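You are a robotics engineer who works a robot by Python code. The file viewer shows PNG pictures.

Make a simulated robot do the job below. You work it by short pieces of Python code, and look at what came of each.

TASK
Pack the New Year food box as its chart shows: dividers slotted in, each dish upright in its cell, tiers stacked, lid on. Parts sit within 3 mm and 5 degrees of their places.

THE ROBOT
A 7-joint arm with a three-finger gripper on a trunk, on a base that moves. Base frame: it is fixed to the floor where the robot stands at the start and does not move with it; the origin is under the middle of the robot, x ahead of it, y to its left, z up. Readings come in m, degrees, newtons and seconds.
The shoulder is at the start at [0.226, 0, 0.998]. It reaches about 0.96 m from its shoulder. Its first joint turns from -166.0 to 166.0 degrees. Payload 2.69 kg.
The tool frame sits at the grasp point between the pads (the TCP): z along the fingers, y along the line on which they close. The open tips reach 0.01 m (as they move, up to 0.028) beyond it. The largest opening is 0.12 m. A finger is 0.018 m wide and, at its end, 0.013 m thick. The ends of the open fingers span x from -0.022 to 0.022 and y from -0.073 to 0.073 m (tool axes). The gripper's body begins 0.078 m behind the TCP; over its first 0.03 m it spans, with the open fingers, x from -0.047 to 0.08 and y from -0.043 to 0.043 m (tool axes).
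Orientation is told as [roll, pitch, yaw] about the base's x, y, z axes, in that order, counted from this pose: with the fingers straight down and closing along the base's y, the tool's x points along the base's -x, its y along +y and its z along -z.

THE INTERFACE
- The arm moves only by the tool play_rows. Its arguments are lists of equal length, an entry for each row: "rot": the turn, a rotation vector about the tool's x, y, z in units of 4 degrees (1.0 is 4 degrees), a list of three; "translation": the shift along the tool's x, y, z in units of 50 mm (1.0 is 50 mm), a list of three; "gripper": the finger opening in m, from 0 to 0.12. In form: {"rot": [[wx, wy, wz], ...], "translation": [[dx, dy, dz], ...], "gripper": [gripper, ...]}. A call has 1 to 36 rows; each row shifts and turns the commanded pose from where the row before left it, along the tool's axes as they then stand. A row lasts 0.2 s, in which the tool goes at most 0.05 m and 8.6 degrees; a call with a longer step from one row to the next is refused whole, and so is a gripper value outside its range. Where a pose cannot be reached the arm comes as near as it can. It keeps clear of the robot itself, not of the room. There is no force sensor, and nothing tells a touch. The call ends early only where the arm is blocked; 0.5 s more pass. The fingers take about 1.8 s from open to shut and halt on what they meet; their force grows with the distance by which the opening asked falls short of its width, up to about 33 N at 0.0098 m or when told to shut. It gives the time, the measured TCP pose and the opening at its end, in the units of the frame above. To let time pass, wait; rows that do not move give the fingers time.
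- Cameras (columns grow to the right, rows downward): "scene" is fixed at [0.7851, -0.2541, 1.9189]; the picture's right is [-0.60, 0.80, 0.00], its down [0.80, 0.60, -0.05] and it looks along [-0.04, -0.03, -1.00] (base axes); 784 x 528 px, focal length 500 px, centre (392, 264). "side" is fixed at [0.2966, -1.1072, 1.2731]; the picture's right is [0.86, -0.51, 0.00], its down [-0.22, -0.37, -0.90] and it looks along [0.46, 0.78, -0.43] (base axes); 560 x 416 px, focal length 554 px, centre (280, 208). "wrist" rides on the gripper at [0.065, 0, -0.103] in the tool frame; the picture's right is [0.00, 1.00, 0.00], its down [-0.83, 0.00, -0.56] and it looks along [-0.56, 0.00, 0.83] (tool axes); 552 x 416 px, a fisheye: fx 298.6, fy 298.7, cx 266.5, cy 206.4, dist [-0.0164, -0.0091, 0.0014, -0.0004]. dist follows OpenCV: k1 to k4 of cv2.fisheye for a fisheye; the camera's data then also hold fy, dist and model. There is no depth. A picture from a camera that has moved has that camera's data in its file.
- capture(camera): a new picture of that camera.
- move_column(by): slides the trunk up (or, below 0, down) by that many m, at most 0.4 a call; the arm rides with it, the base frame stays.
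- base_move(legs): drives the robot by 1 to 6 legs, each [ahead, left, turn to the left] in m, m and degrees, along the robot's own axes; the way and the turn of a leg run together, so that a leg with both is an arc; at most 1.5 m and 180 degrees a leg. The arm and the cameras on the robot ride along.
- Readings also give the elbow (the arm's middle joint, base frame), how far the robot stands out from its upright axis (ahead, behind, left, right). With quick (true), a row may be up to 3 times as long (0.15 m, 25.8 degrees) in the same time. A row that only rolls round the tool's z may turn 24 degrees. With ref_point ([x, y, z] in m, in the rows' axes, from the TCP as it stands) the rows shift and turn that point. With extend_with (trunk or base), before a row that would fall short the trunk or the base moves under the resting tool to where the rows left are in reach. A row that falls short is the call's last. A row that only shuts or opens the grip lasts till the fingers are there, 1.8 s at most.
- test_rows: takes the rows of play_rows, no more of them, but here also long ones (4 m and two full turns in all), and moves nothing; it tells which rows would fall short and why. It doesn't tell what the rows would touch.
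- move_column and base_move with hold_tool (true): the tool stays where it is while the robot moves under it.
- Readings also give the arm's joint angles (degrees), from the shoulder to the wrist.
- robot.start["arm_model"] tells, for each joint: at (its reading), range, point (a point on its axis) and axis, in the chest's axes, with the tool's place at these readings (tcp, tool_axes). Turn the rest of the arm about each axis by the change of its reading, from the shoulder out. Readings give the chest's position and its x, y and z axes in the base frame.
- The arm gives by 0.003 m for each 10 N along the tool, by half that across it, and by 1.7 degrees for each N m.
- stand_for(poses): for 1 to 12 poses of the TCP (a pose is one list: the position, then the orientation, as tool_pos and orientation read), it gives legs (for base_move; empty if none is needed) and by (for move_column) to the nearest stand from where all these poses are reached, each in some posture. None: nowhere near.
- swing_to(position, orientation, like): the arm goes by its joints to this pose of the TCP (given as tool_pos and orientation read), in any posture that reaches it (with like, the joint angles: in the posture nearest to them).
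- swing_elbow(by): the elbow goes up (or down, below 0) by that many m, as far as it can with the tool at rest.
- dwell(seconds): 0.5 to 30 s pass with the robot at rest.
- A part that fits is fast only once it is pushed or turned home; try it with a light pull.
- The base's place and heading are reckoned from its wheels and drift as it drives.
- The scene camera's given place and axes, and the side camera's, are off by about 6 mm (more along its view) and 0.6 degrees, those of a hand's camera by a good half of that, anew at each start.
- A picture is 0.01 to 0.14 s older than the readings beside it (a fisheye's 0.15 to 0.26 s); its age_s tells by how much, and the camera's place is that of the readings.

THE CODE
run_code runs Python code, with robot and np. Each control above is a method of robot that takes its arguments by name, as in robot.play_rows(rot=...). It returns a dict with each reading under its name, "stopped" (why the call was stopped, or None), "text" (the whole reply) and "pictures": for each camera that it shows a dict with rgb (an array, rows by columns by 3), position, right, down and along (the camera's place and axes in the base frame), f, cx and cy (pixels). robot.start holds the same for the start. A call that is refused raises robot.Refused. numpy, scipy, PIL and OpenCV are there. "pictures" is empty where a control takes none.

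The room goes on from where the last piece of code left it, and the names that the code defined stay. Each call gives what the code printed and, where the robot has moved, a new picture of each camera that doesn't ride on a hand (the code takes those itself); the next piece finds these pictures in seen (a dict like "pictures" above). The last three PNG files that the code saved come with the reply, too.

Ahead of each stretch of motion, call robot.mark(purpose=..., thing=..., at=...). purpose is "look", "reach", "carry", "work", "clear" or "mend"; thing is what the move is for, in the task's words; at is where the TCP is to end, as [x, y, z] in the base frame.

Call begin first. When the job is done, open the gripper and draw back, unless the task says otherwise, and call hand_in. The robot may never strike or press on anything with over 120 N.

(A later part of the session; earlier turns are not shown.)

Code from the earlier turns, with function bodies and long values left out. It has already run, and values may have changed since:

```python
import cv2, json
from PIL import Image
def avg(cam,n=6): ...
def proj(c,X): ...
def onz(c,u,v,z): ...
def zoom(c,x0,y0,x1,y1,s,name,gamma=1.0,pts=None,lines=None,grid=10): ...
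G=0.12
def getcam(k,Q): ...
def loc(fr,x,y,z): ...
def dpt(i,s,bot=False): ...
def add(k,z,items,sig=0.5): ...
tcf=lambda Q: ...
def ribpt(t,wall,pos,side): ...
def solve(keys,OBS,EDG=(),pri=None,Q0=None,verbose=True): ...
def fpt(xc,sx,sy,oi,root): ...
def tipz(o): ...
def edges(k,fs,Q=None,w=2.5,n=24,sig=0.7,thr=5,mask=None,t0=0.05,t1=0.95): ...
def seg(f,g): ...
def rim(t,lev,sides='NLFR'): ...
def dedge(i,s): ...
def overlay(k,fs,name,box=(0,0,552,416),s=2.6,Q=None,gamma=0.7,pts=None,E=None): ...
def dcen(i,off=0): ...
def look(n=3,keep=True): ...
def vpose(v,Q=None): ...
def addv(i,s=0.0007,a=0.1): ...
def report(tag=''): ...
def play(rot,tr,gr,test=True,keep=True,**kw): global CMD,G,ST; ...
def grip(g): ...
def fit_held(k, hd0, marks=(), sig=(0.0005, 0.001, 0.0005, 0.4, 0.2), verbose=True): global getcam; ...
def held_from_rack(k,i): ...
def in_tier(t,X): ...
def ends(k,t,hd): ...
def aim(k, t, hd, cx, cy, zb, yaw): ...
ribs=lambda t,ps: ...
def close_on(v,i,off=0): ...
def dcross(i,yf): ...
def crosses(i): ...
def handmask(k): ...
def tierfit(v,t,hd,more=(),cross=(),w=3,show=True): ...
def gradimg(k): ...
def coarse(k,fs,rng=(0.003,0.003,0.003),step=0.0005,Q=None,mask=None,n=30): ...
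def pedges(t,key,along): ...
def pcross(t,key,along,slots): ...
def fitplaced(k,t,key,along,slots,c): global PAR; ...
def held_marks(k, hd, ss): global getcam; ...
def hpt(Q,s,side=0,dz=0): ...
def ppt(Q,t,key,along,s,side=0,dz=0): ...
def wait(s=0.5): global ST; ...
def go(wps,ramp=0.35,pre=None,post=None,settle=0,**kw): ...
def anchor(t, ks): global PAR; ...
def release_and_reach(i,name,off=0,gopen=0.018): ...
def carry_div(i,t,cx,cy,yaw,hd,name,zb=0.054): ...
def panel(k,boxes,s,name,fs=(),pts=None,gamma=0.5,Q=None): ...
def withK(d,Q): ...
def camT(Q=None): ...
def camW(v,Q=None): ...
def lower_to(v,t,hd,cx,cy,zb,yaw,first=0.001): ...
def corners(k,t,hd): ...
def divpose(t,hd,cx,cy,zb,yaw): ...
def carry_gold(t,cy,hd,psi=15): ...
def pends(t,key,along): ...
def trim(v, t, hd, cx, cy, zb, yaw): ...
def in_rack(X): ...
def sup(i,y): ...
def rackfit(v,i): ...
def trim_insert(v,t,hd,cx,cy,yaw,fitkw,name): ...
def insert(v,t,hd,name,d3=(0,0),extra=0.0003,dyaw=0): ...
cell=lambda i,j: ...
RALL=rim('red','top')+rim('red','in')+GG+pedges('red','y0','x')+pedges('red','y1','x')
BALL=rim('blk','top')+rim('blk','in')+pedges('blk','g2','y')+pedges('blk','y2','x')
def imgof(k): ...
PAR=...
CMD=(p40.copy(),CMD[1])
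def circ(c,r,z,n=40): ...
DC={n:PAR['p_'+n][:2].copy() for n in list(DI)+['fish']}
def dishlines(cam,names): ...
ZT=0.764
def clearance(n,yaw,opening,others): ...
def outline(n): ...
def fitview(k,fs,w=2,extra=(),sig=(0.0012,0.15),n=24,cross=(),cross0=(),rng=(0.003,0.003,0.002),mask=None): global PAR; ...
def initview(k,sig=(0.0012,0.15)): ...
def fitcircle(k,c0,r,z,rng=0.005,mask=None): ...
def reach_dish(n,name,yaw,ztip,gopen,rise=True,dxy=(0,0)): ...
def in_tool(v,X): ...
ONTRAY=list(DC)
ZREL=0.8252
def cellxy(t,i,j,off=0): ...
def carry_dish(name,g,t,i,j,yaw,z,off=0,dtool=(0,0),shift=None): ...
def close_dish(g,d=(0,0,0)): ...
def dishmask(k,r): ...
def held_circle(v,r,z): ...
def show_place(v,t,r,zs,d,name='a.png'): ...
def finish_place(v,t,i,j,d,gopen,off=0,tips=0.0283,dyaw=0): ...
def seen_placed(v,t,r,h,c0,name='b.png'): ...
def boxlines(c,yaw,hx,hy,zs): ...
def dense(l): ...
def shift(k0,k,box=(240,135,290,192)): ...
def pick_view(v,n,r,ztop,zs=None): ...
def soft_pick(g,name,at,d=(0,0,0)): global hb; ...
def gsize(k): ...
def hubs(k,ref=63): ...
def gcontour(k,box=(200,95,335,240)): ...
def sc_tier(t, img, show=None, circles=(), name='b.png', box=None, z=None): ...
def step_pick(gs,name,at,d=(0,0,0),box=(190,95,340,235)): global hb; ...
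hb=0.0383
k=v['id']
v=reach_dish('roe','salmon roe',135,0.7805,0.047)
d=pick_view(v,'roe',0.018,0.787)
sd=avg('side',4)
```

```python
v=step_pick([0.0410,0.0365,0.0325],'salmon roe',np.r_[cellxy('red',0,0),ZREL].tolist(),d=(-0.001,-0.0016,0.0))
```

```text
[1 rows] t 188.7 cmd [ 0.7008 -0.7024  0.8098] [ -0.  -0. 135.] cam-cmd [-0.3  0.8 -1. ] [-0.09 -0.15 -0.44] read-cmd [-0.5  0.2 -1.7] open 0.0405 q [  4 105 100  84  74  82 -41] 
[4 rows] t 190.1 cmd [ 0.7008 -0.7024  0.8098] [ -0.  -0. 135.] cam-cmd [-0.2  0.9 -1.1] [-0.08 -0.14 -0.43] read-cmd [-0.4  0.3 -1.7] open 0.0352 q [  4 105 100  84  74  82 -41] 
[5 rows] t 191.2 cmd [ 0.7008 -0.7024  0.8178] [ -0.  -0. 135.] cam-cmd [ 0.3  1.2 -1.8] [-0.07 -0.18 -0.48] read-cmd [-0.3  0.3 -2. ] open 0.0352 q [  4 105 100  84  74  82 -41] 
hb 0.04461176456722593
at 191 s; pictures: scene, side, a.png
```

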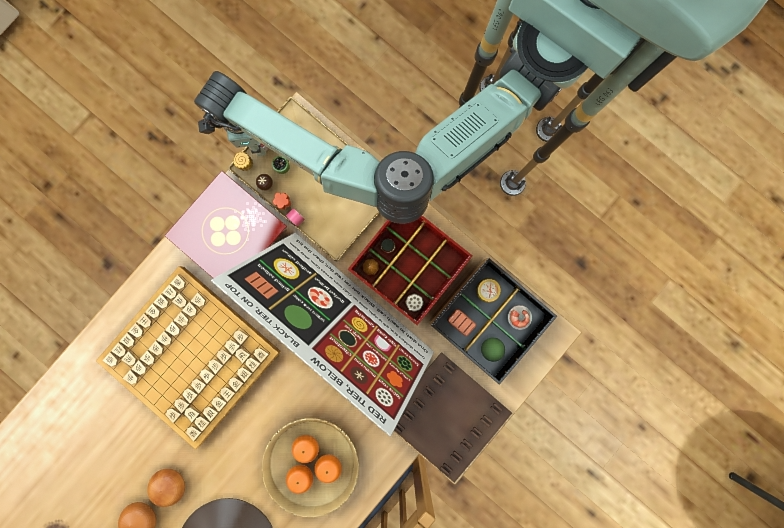

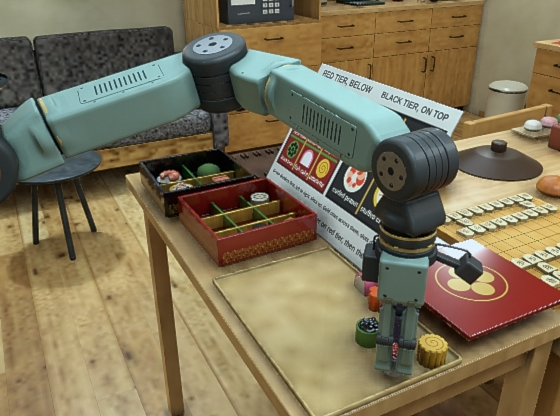

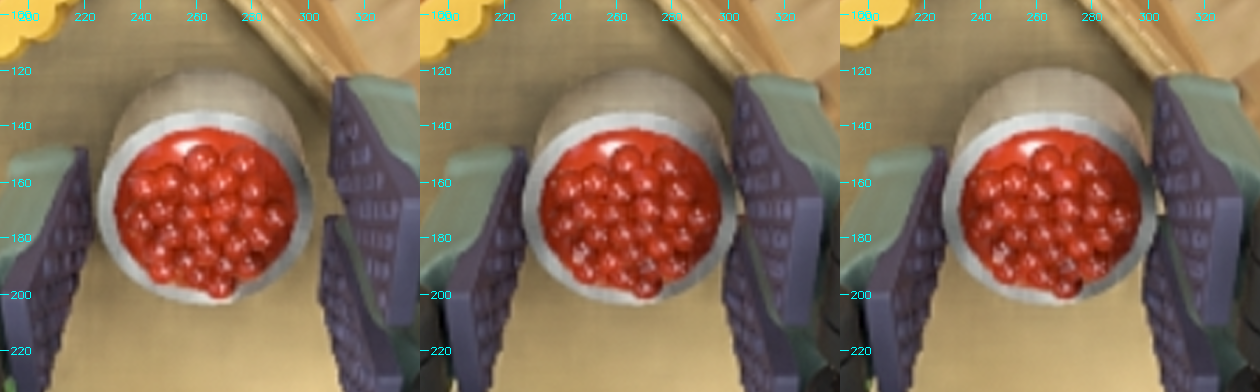

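```python
ONTRAY.remove('roe')
v=carry_dish('salmon roe',G,'red',0,0,135,ZREL+0.004,0)
k=v['id']; fitview(k,RALL,mask=dishmask(k,0.018))
d=held_circle(v,0.018,hb-0.023); show_place(v,'red',0.018,[hb,hb-0.023],d[:2])
```

```text
[21 rows] t 195.5 cmd [ 0.7133 -0.2661  0.8305] [ -0.    -0.   133.36] cam-cmd [ 1.4  0.1 -3. ] [-0.13 -0.41 -0.3 ] read-cmd [ 1.5  1.2 -3.4] open 0.0352 q [-64 101  86 120  79  88  -9] 
view 85 pose-cmd [ 0.74 -0.06 -2.95] [-0.24 -0.27 -0.23] n 189 rms 0.47
dish in tool [-0.3  0.  21.6]
dish in tier [-0.2 -0.3 36.7] tips 30.4
at 196 s; pictures: scene, side, a.png
```

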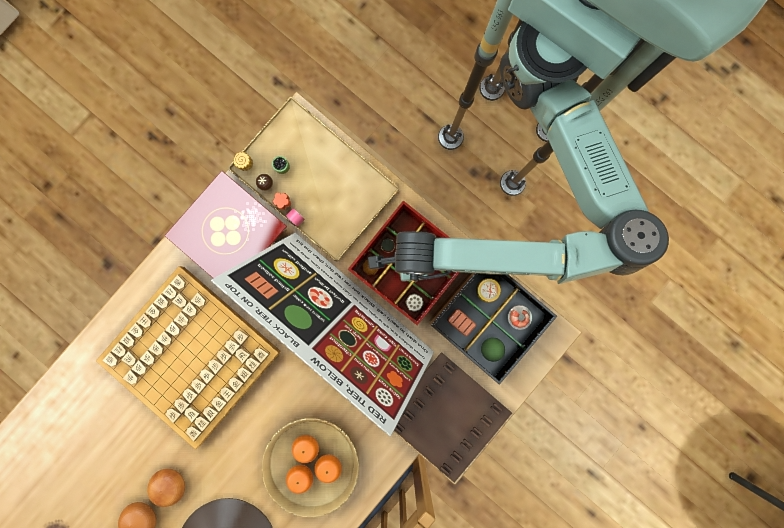

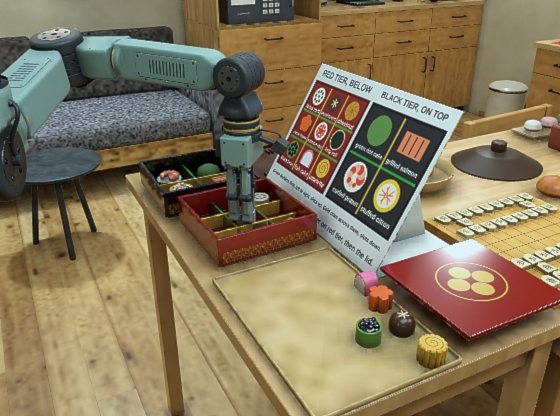

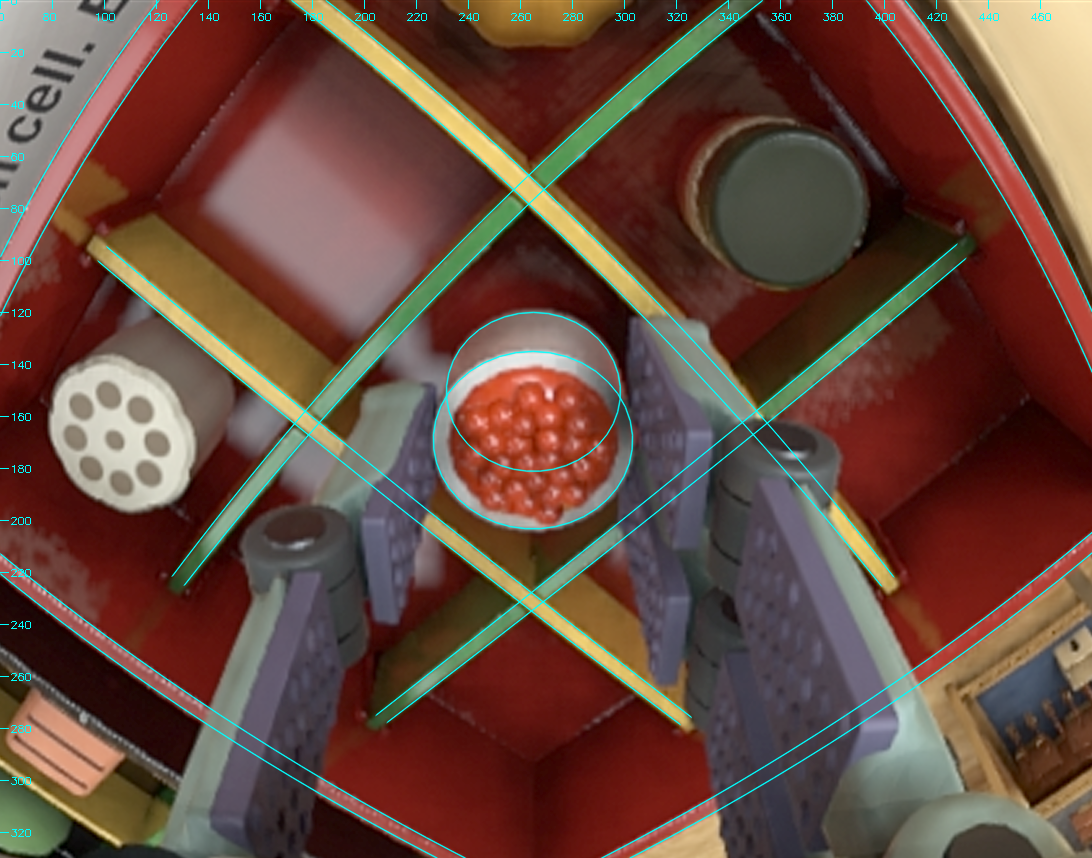

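```python
v=finish_place(v,'red',0,0,d[:2],0.0390,tips=0.0272)
seen_placed(v,'red',0.018,0.023,cellxy('red',0,0))
for n in ('beans','mush','omel'):
    print(n,[(yaw,round(float(clearance(n,yaw,0.046,ONTRAY+['lid']))*1000)) for yaw in range(-45,226,15)])
```

```text
trim [ 0.1  0.3 -3.2]
[5 rows] t 196.8 cmd [ 0.7133 -0.2657  0.8273] [ -0.    -0.   133.36] cam-cmd [ 1.6 -0.3 -1.8] [-0.09 -0.3  -0.39] read-cmd [ 0.7  0.8 -2.4] open 0.0389 q [-64 101  86 120  79  87  -9] 
view 86 pose-cmd [ 0.41 -0.34 -2.59] [-0.23 -0.19 -0.22] n 188 rms 0.51
placed at [ 1.6 -1.6]
beans [(-45, 4), (-30, 11), (-15, 18), (0, 26), (15, 24), (30, 17), (45, 8), (60, 2), (75, 1), (90, 1), (105, 1), (120, 8), (135, 17), (150, 24), (165, 27), (180, 18), (195, 11), (210, 4), (225, -2)]
mush [(-45, 1), (-30, 3), (-15, 6), (0, 6), (15, 2), (30, 3), (45, -3), (60, -3), (75, 1), (90, 1), (105, -3), (120, -3), (135, 4), (150, 6), (165, 6), (180, 6), (195, 7), (210, 5), (225, 2)]
omel [(-45, 8), (-30, 9), (-15, 13), (0, 13), (15, 8), (30, 8), (45, 14), (60, 12), (75, 11), (90, 12), (105, 11), (120, 13), (135, 18), (150, 13), (165, 13), (180, 13), (195, 13), (210, 10), (225, 7)]
at 197 s; pictures: scene, side, b.png
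```

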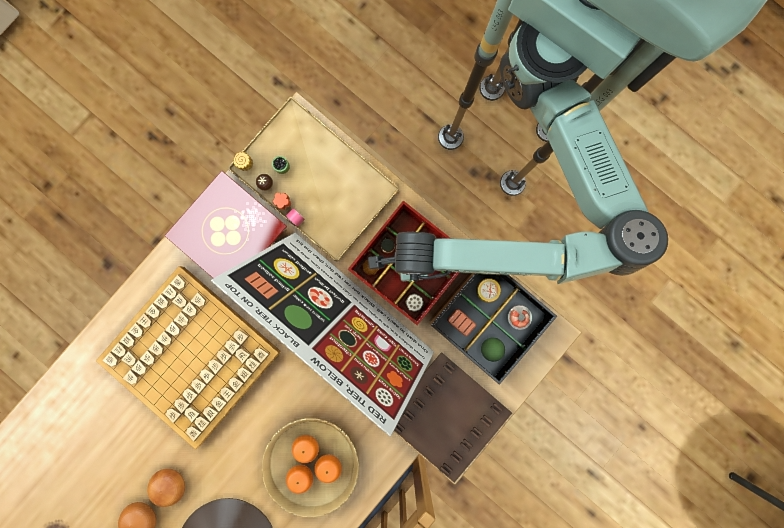

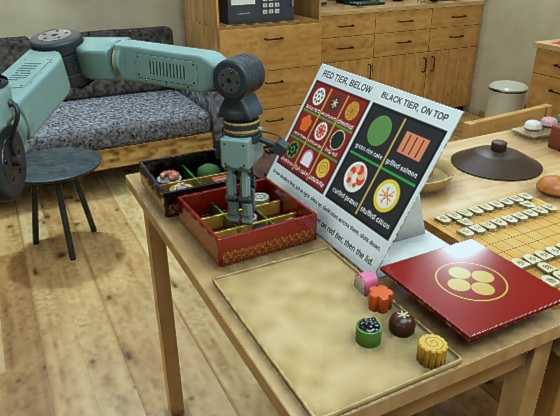

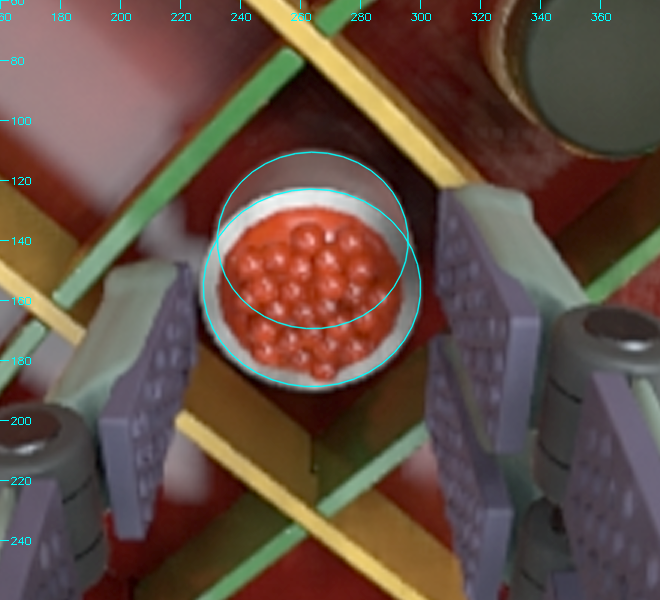

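```python
def relook():
    v=look(); v['cmd']=CMD; return v
v=relook(); seen_placed(v,'red',0.018,0.023,cellxy('red',0,0))
k=v['id']; c=getcam(k,PAR)
for n,(i,j,r,h) in dict(lotus=(1,1,0.0183,0.028),kelp=(0,-1,0.0155,0.028)).items():
    for h_ in (h-0.002,h,h+0.002):
        cc=fitcircle(k,cellxy('red',i,j),r,PAR['zf'][0]+h_,0.005); print(n,h_,((in_tier('red',np.r_[cc,0])[:2]-np.array([i,j])*0.0623)*1000).round(1))
```

```text
view 87 pose-cmd [ 0.4  -0.34 -2.58] [-0.22 -0.19 -0.22] n 187 rms 0.51
placed at [ 1.6 -1.6]
lotus 0.026000000000000002 [-0.2  1. ]
lotus 0.028 [-0.6 -0.4]
lotus 0.03 [-0.7 -1.8]
kelp 0.026000000000000002 [-3.  -1.1]
kelp 0.028 [-2.2 -0.7]
kelp 0.03 [0.6 0.4]
at 197 s; pictures: b.png
```

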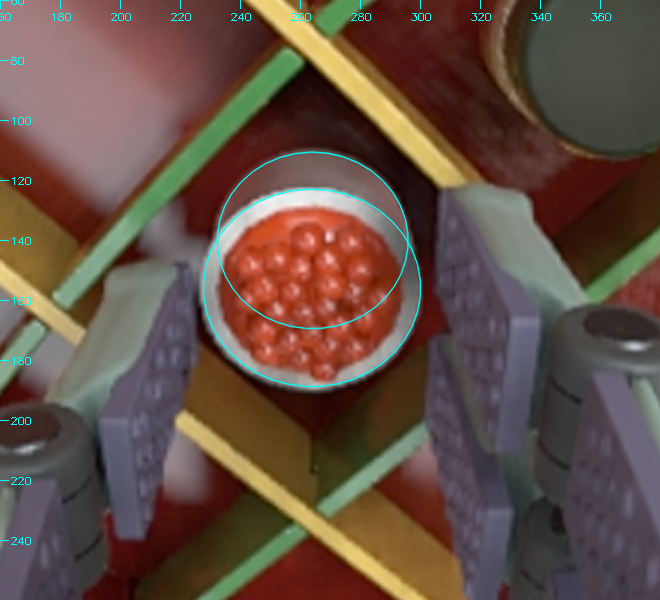

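```python
robot.mark(purpose='clear',thing='salmon roe',at=[CMD[0][0],CMD[0][1],0.88])
v=reach_dish('beans','black beans',170,0.7803,0.047,dxy=(0,0.0008))
d=pick_view(v,'beans',0.018,0.787)
```

```text
clearance 24.2
[18 rows] t 200.5 cmd [ 0.7106 -0.6378  0.8096] [ -0.  -0. 170.] cam-cmd [-0.6  1.4 -1. ] [-0.04 -0.16 -0.1 ] read-cmd [ 0.3  1.2 -1.6] open 0.0469 q [ -6 104  97  94  76  82 -75] 
found [0.  1.2] in tool [ 0.2 -0.9 21.5]
at 201 s; pictures: scene, side, a.png
```

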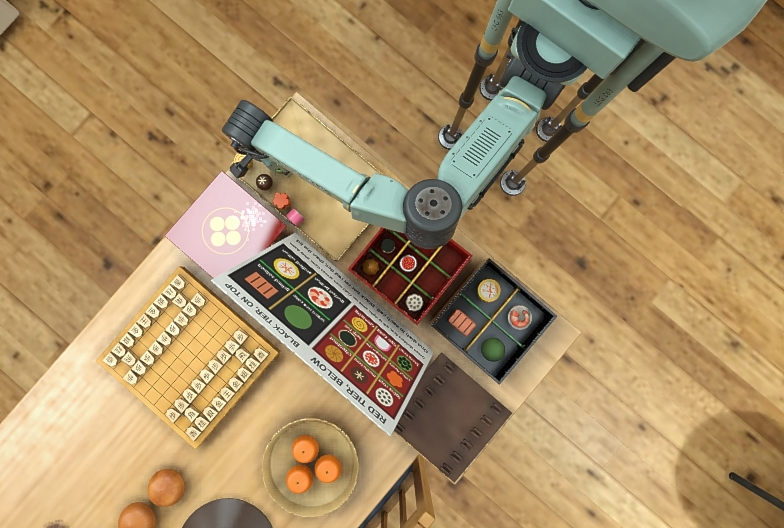

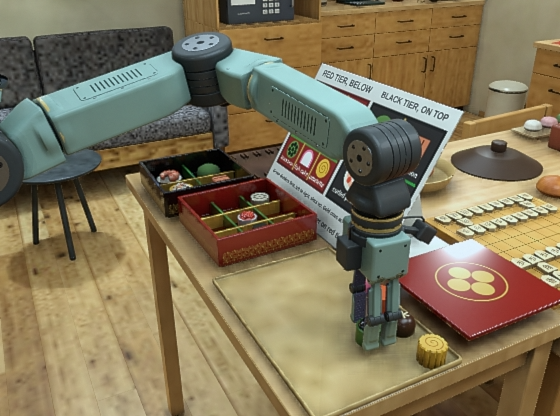

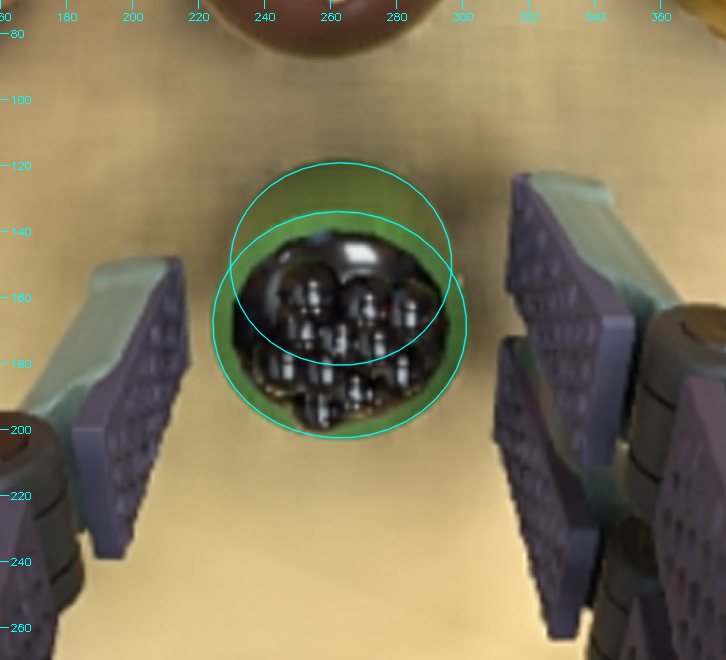

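```python
v=step_pick([0.0410,0.0365,0.0325],'black beans',np.r_[cellxy('red',-1,1),ZREL].tolist(),d=(0.0,-0.0008,0.0))
```

```text
[1 rows] t 201.1 cmd [ 0.7107 -0.637   0.8096] [ -0.  -0. 170.] cam-cmd [-0.7  0.6 -1.1] [-0.05 -0.15 -0.1 ] read-cmd [ 0.2  0.4 -1.7] open 0.0409 q [ -6 104  97  94  76  82 -75] 
[4 rows] t 202.5 cmd [ 0.7107 -0.637   0.8096] [ -0.  -0. 170.] cam-cmd [ 0.4  1.2 -0.9] [-0.13 -0.17 -0.09] read-cmd [ 0.2 -0.7 -2.1] open 0.0354 q [ -7 104  97  94  76  82 -75] 
[5 rows] t 203.7 cmd [ 0.7107 -0.637   0.8176] [ -0.  -0. 170.] cam-cmd [ 0.4  0.9 -1.8] [-0.16 -0.06 -0.13] read-cmd [-0.6  0.8 -1.8] open 0.0354 q [ -7 104  96  94  77  84 -75] 
hb 0.04449171580890354
at 204 s; pictures: scene, side, a.png
```

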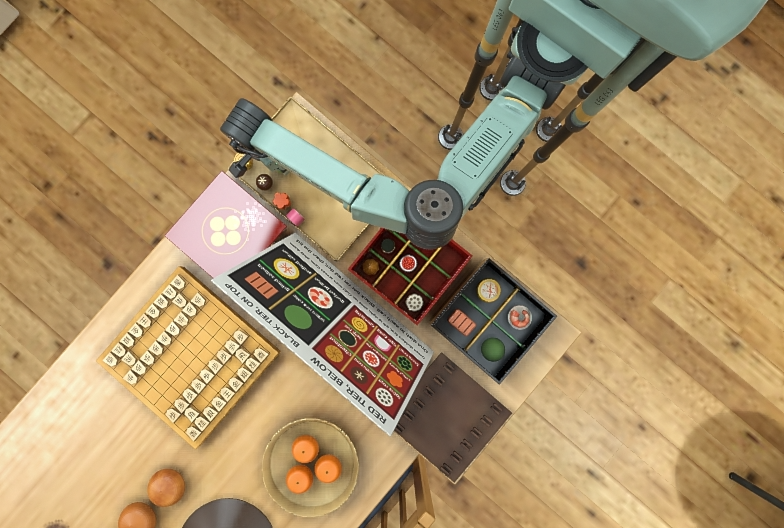

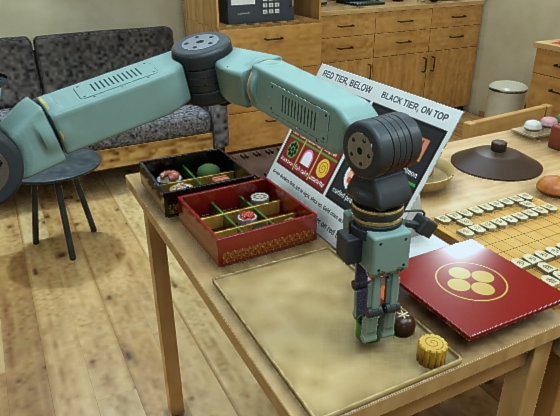

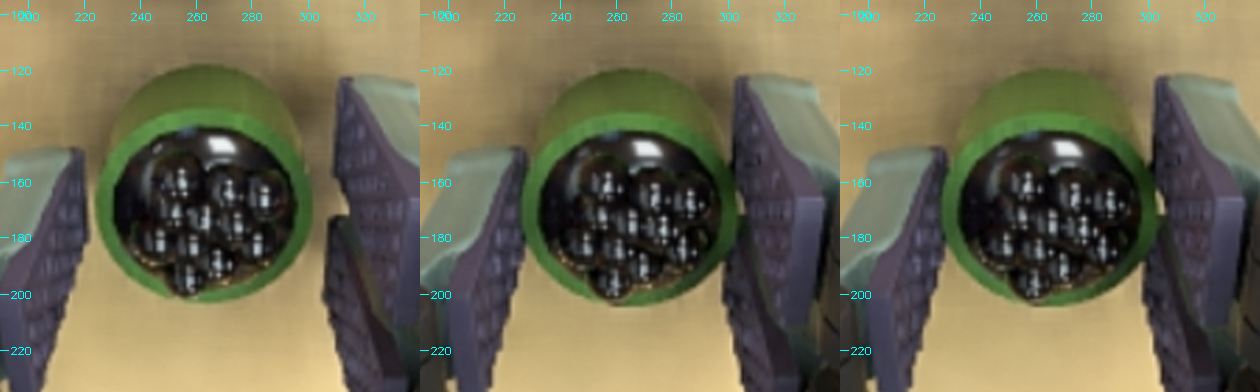

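```python
ONTRAY.remove('beans')
v=carry_dish('black beans',G,'red',-1,1,225,ZREL+0.004,0.0035)
k=v['id']; fitview(k,RALL,mask=dishmask(k,0.018))
d=held_circle(v,0.018,hb-0.023); show_place(v,'red',0.018,[hb,hb-0.023],d[:2])
```

```text
[21 rows] t 207.9 cmd [ 0.6562 -0.2056  0.8305] [  -0.      0.   -136.64] cam-cmd [ 0.4  0.6 -1.5] [-0.14 -0.12 -0.42] read-cmd [ 0.8  0.8 -3.5] open 0.0354 q [-78 101  84 128  78  87 -93] 
view 92 pose-cmd [ 2.   -0.92 -2.89] [-0.09 -0.18 -0.36] n 178 rms 0.39
dish in tool [-0.4 -0.1 21.5]
dish in tier [-57.9  57.4  36.9] tips 30.4
at 208 s; pictures: scene, side, a.png
```

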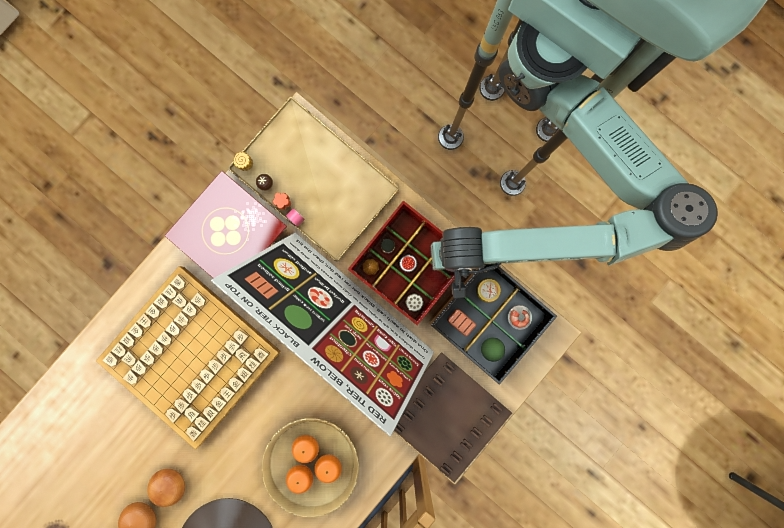

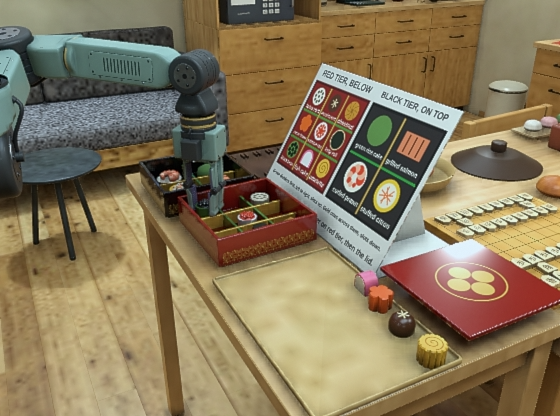

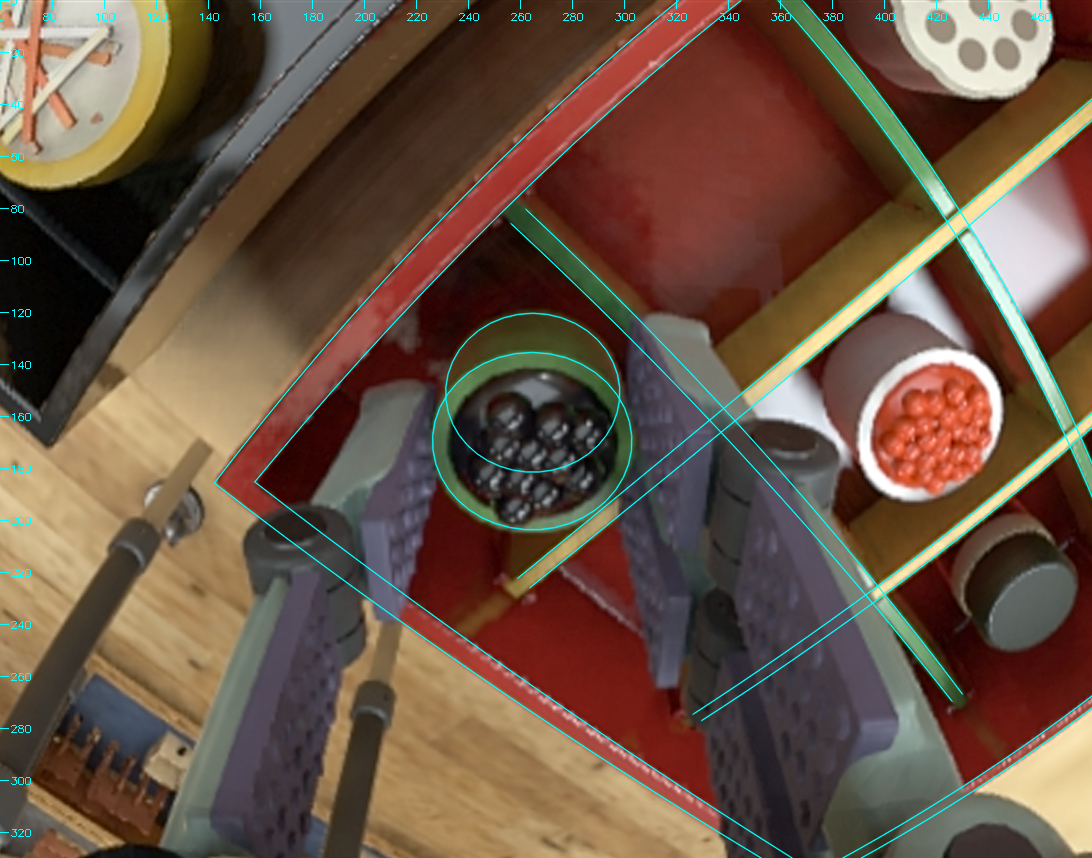

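```python
v=finish_place(v,'red',-1,1,d[:2],0.0388,off=0.0011,tips=0.0271)
seen_placed(v,'red',0.018,0.023,cellxy('red',-1,1))
k=v['id']; cc=fitcircle(k,cellxy('red',0,0),0.018,PAR['zf'][0]+0.0235,0.005); print('roe',(in_tier('red',np.r_[cc,0])[:2]*1000).round(1))
for n in ('mush','omel'):
    print(n,[(yaw,round(float(clearance(n,yaw,0.044,ONTRAY+['lid']))*1000)) for yaw in range(-45,226,15)])
```

```text
trim [-3.2  3.9 -3.3]
[6 rows] t 209.2 cmd [ 0.6529 -0.2017  0.8272] [  -0.      0.   -136.64] cam-cmd [ 0.7  0.8 -2.4] [-0.32 -0.31 -0.37] read-cmd [ 1.5  0.8 -2.5] open 0.0387 q [-79 101  85 129  78  87 -93] 
view 93 pose-cmd [ 1.16 -0.18 -2.54] [-0.19 -0.36 -0.35] n 174 rms 0.37
placed at [-61.9  62.3]
roe [ 2.3 -4.5]
mush [(-45, 2), (-30, 4), (-15, 7), (0, 7), (15, 3), (30, 3), (45, 10), (60, 8), (75, 7), (90, 7), (105, 7), (120, 9), (135, 8), (150, 7), (165, 7), (180, 7), (195, 8), (210, 5), (225, 2)]
omel [(-45, 8), (-30, 10), (-15, 14), (0, 14), (15, 9), (30, 9), (45, 14), (60, 13), (75, 12), (90, 13), (105, 12), (120, 14), (135, 18), (150, 14), (165, 14), (180, 14), (195, 14), (210, 11), (225, 8)]
at 209 s; pictures: scene, side, b.png
```

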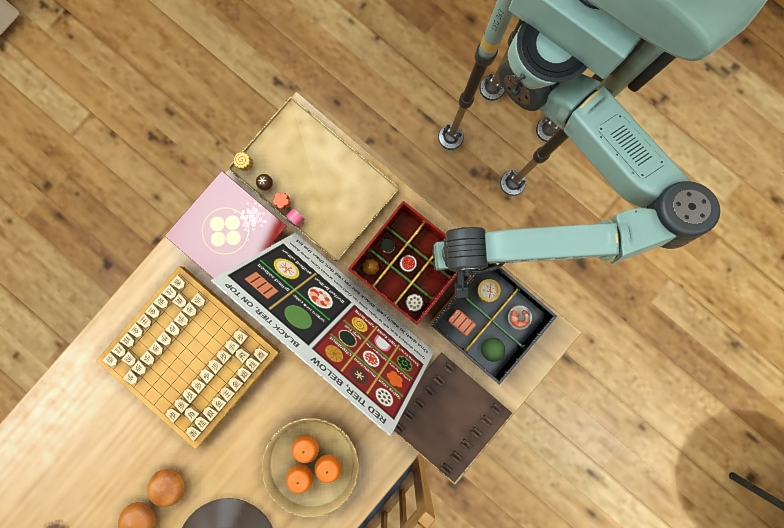

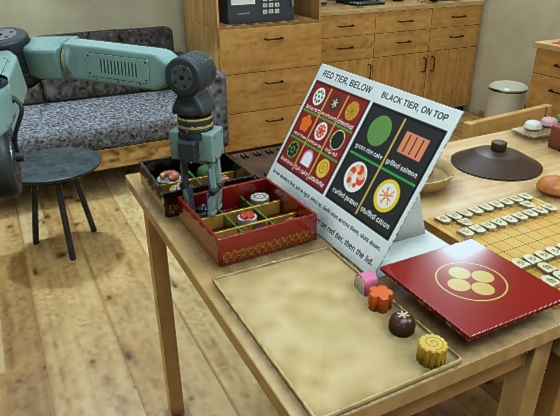

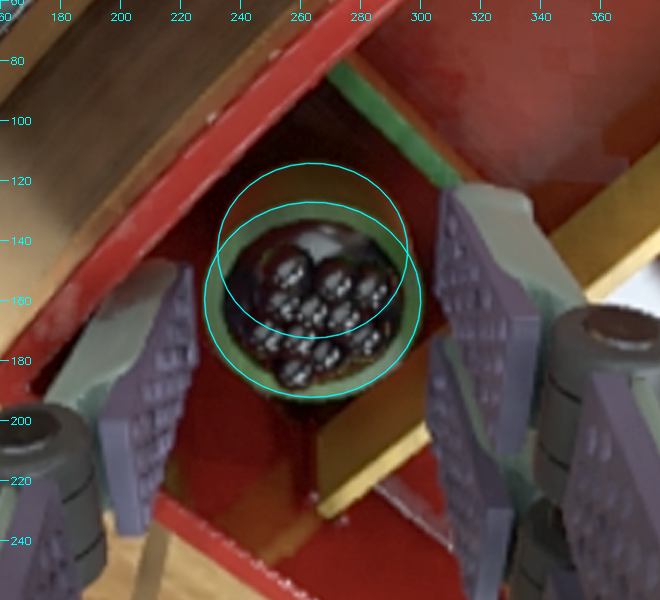

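```python
from scipy.optimize import least_squares
def ringpts(k,c0,r,z,w=3.0,arc=None):
    c=getcam(k,PAR); gx,gy=gradimg(k); t=np.linspace(0,2*np.pi,60,endpoint=False); U=np.c_[np.cos(t),np.sin(t),0*t]; X=np.r_[c0[:2],z]+r*U
    p=proj(c,X); N=proj(c,X+1e-4*U)-p; N/=np.linalg.norm(N,axis=1)[:,None]; s=np.arange(-w,w+.01,0.1)
    pp=(p[:,None]+s[None,:,None]*N[:,None]).astype(np.float32)
    GX=cv2.remap(gx.astype(np.float32),pp[...,0],pp[...,1],1);GY=cv2.remap(gy.astype(np.float32),pp[...,0],pp[...,1],1)
    g=-(GX*N[:,None,0,None]+GY*N[:,None,1,None])[...,1:].sum(2); i=g.argmax(1); ok=g.max(1)>15
    return pp[np.arange(len(i)),i][ok]
obs={}
for k,c0 in ((87,(1.6,-1.6)),(92,(2.3,-4.5)),(93,(2.3,-4.5))):
    obs[k]=ringpts(k,loc(PAR['red'],c0[0]/1000,c0[1]/1000,0),0.018,PAR['zf'][0]+0.0235)
def res(x):
    out=[]
    for k,P in obs.items():
        c=getcam(k,PAR); X=np.array([onz(c,u,v_,PAR['zf'][0]+x[2]/1000) for u,v_ in P]); T=np.array([in_tier('red',q) for q in X])*1000
        out.append(np.hypot(T[:,0]-x[0],T[:,1]-x[1])-x[3])
    return np.concatenate(out)
s=least_squares(res,[2,-2,24,18],loss='soft_l1',f_scale=0.3); print(s.x.round(2),s.fun.std())
ims=[]
for k,box in((87,(215,105,315,205)),(93,(365,110,465,210))):
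    c=getcam(k,PAR); cc=loc(PAR['red'],s.x[0]/1000,s.x[1]/1000,0)[:2]
    zoom(imgof(k),*box,6,'a.png',0.7,lines=[proj(c,circ(cc,s.x[3]/1000,PAR['zf'][0]+z)) for z in(s.x[2]/1000,0)],pts=obs[k],grid=20); ims.append(np.array(Image.open('a.png')))
Image.fromarray(np.hstack(ims)).save('a.png')
```

```text
[ 2.43 -2.14 26.29 18.06] 0.21935219279849938
at 209 s; pictures: a.png
```

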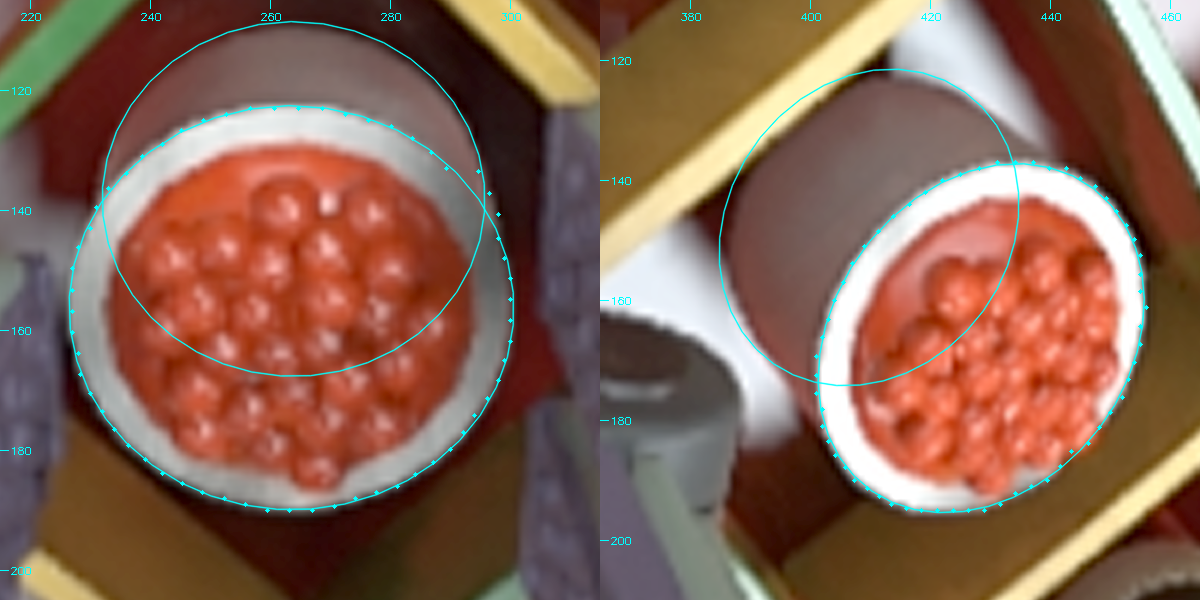

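```python
robot.mark(purpose='clear',thing='black beans',at=[CMD[0][0],CMD[0][1],0.88])
v=reach_dish('mush','mushroom',168,ZT+0.015,0.044,dxy=(0,0.0008))
k=v['id']; c=getcam(k,PAR)
zoom(imgof(k),160,70,380,270,4.5,'a.png',0.8,lines=[proj(c,circ(DC['mush']+[0,0.001],r,ZT+z)) for r,z in((0.018,0.0),(0.018,0.012))],grid=10)
sd=avg('side',4); zoom(sd,355,280,455,365,11,'b.png',0.85,grid=10)
```

```text
clearance 7.7
[20 rows] t 213.3 cmd [ 0.7652 -0.6447  0.8083] [ -0.  -0. 168.] cam-cmd [-0.9  0.5 -1.1] [-0.34 -0.17 -0.48] read-cmd [-0.4  0.2 -2.5] open 0.0437 q [ -4  99  94  82  80  87 -65]
at 213 s; pictures: scene, side, a.png, b.png
```

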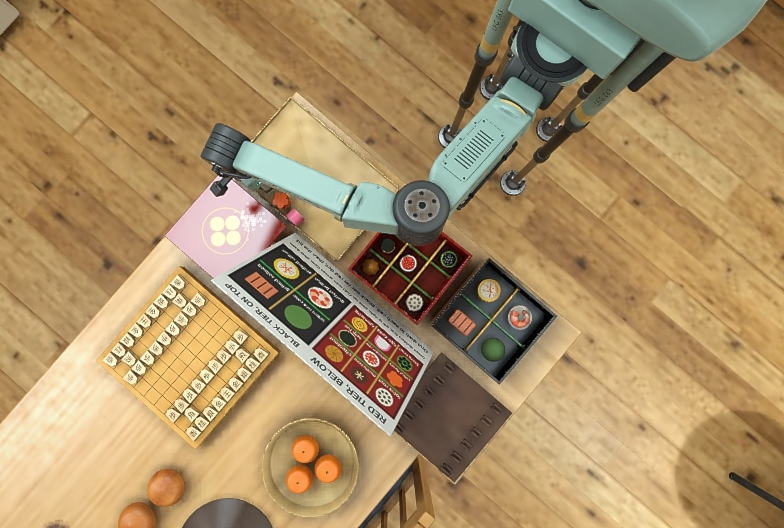

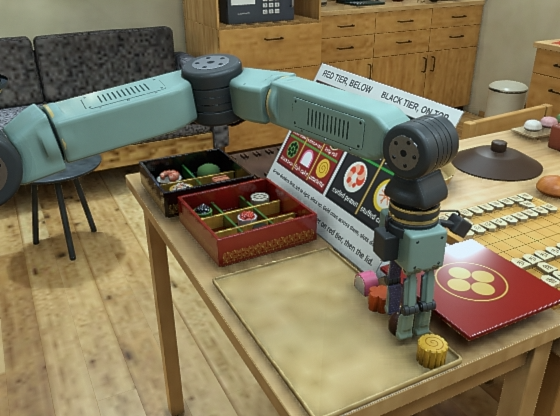

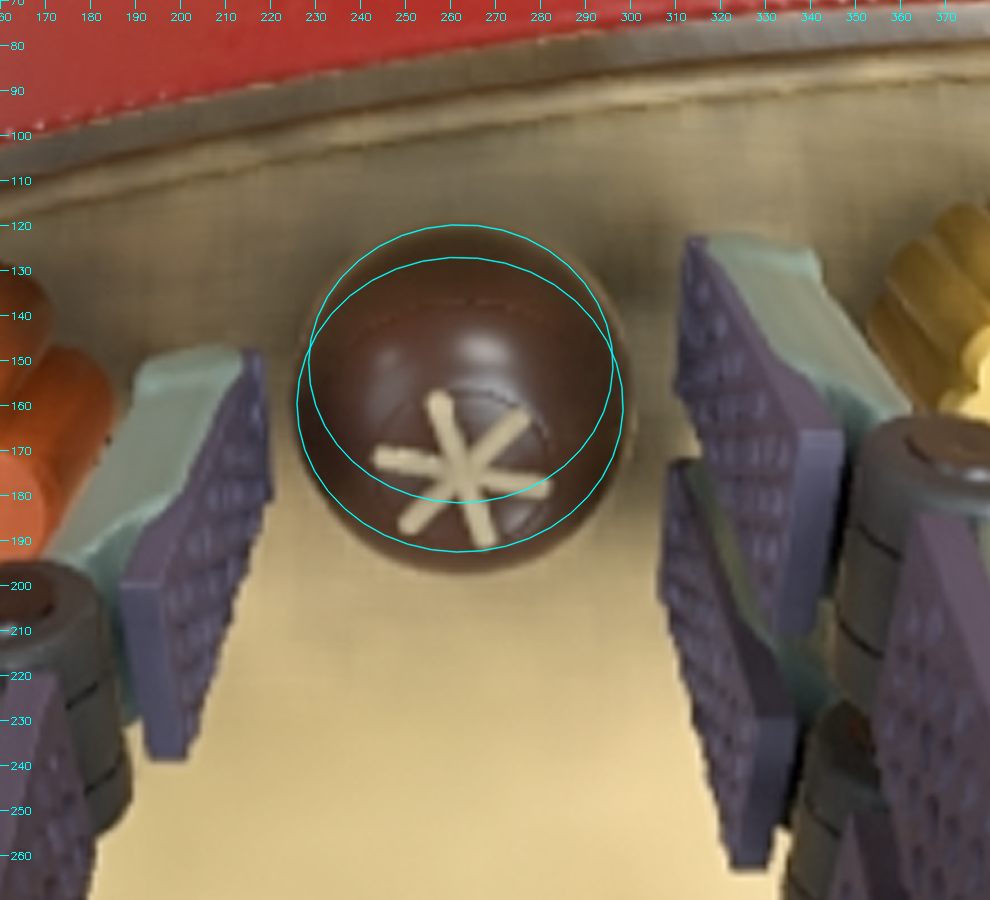

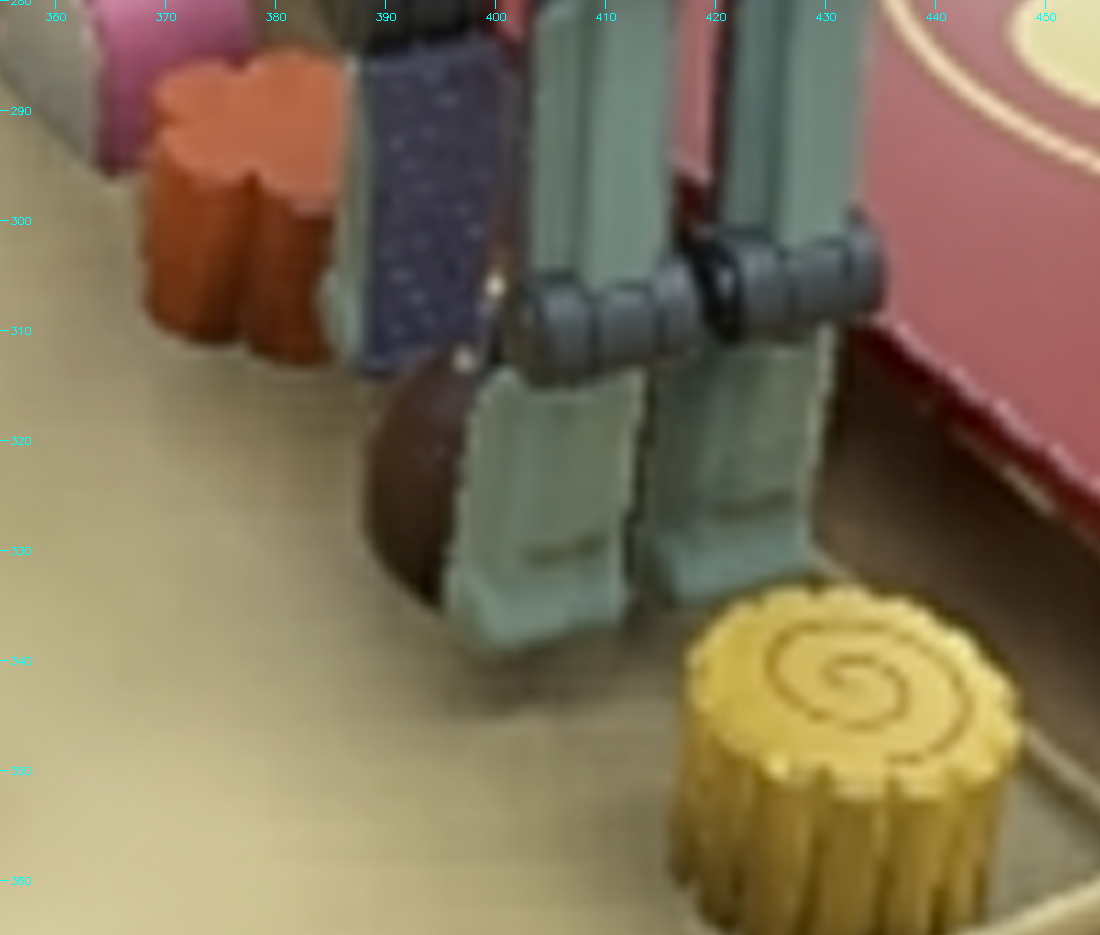

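```python
p,R=vpose(v); H=p[2]-ZT; c=camT(); print(H,onz(c,224.5,160,H-0.013)*1000,onz(c,301,160,H-0.013)*1000,onz(c,262.5,174,H-0.028)*1000)
v=step_pick([0.0402,0.0368,0.0333],'mushroom',np.r_[cellxy('red',1,0),ZREL].tolist(),d=(0.0,-0.0008,0.0007))
```

```text
0.04312030050739368 [  1.62459969 -19.88766702  30.12030051] [ 1.68335203 17.79203492 30.12030051] [ 1.49959361 -0.98490158 15.12030051]
[1 rows] t 214.1 cmd [ 0.7654 -0.6439  0.8076] [ -0.  -0. 168.] cam-cmd [-1.1  1.3 -1.1] [-0.37 -0.05 -0.56] read-cmd [-0.1  0.7 -2.1] open 0.0403 q [ -4  99  94  82  80  87 -65] 
[4 rows] t 215.3 cmd [ 0.7654 -0.6439  0.8076] [ -0.  -0. 168.] cam-cmd [-1.1  1.3 -1.1] [-0.37 -0.04 -0.57] read-cmd [-0.1  0.7 -2.1] open 0.0359 q [ -4  99  94  82  80  87 -65] 
[5 rows] t 216.4 cmd [ 0.7654 -0.6439  0.8156] [ -0.  -0. 168.] cam-cmd [-0.9  0.6 -1.5] [-0.32 -0.06 -0.45] read-cmd [-1.4  0.3 -1.7] open 0.0359 q [ -4 100  94  82  80  88 -65] 
hb 0.04238266009036917
at 216 s; pictures: scene, side, a.png
```

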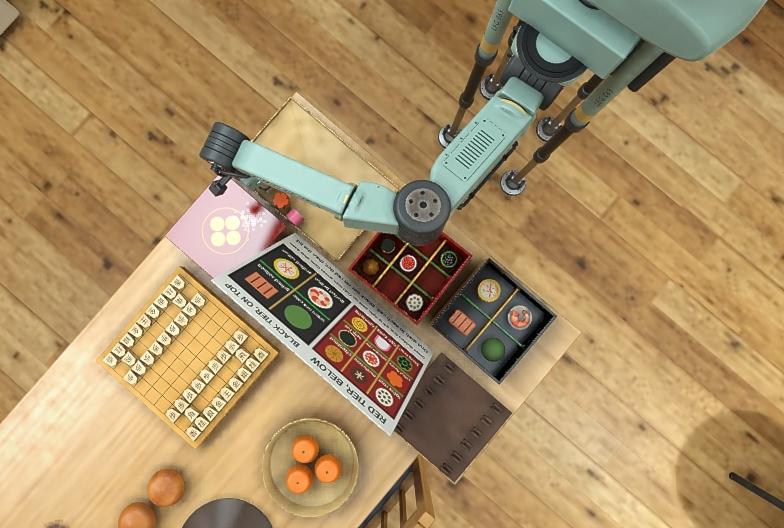

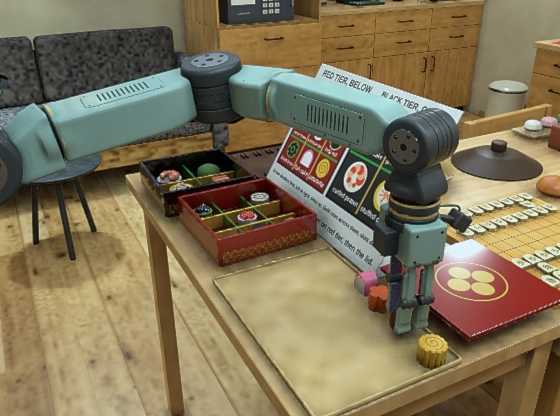

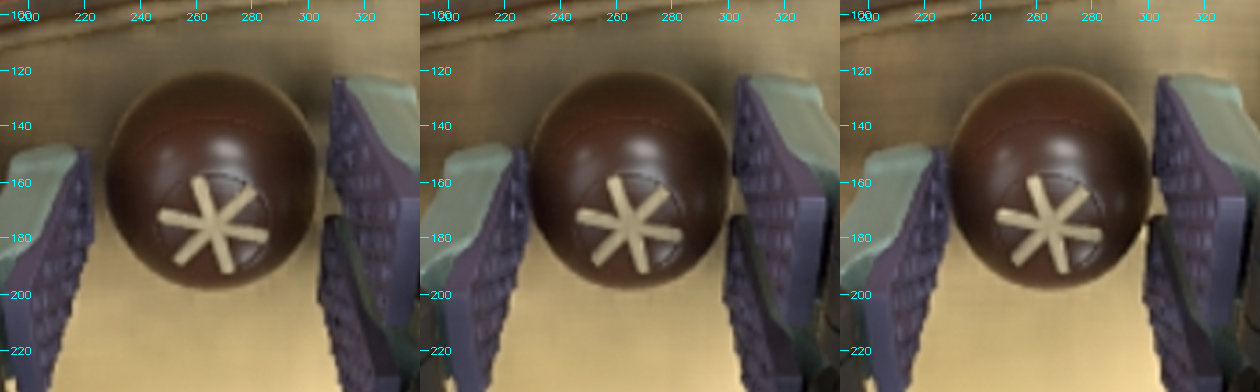

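```python
ONTRAY.remove('mush')
X=onz(camT(),264.5,175.3,hb-0.028); print(X*1000); d=X
v=carry_dish('mushroom',G,'red',1,0,170,ZREL+0.0045,0.0003,dtool=d[:2])
k=v['id']; fitview(k,RALL,mask=dishmask(k,0.019))
show_place(v,'red',0.0185,[hb,hb-0.013],d[:2])
```

```text
[ 1.23027724 -0.08974009 14.38266009]
[20 rows] t 220.5 cmd [ 0.774  -0.2677  0.831 ] [ -0.    -0.   168.36] cam-cmd [ 0.   1.  -2.2] [-0.13 -0.02 -0.33] read-cmd [ 1.1  0.3 -3.8] open 0.0359 q [-57  98  86 107  82  91 -39] 
view 98 pose-cmd [-0.45 -0.73 -3.31] [-0.48 -0.24 -0.19] n 116 rms 0.44
dish in tier [60.9 -1.3 29.1] tips 30.5
at 221 s; pictures: scene, side, a.png
```

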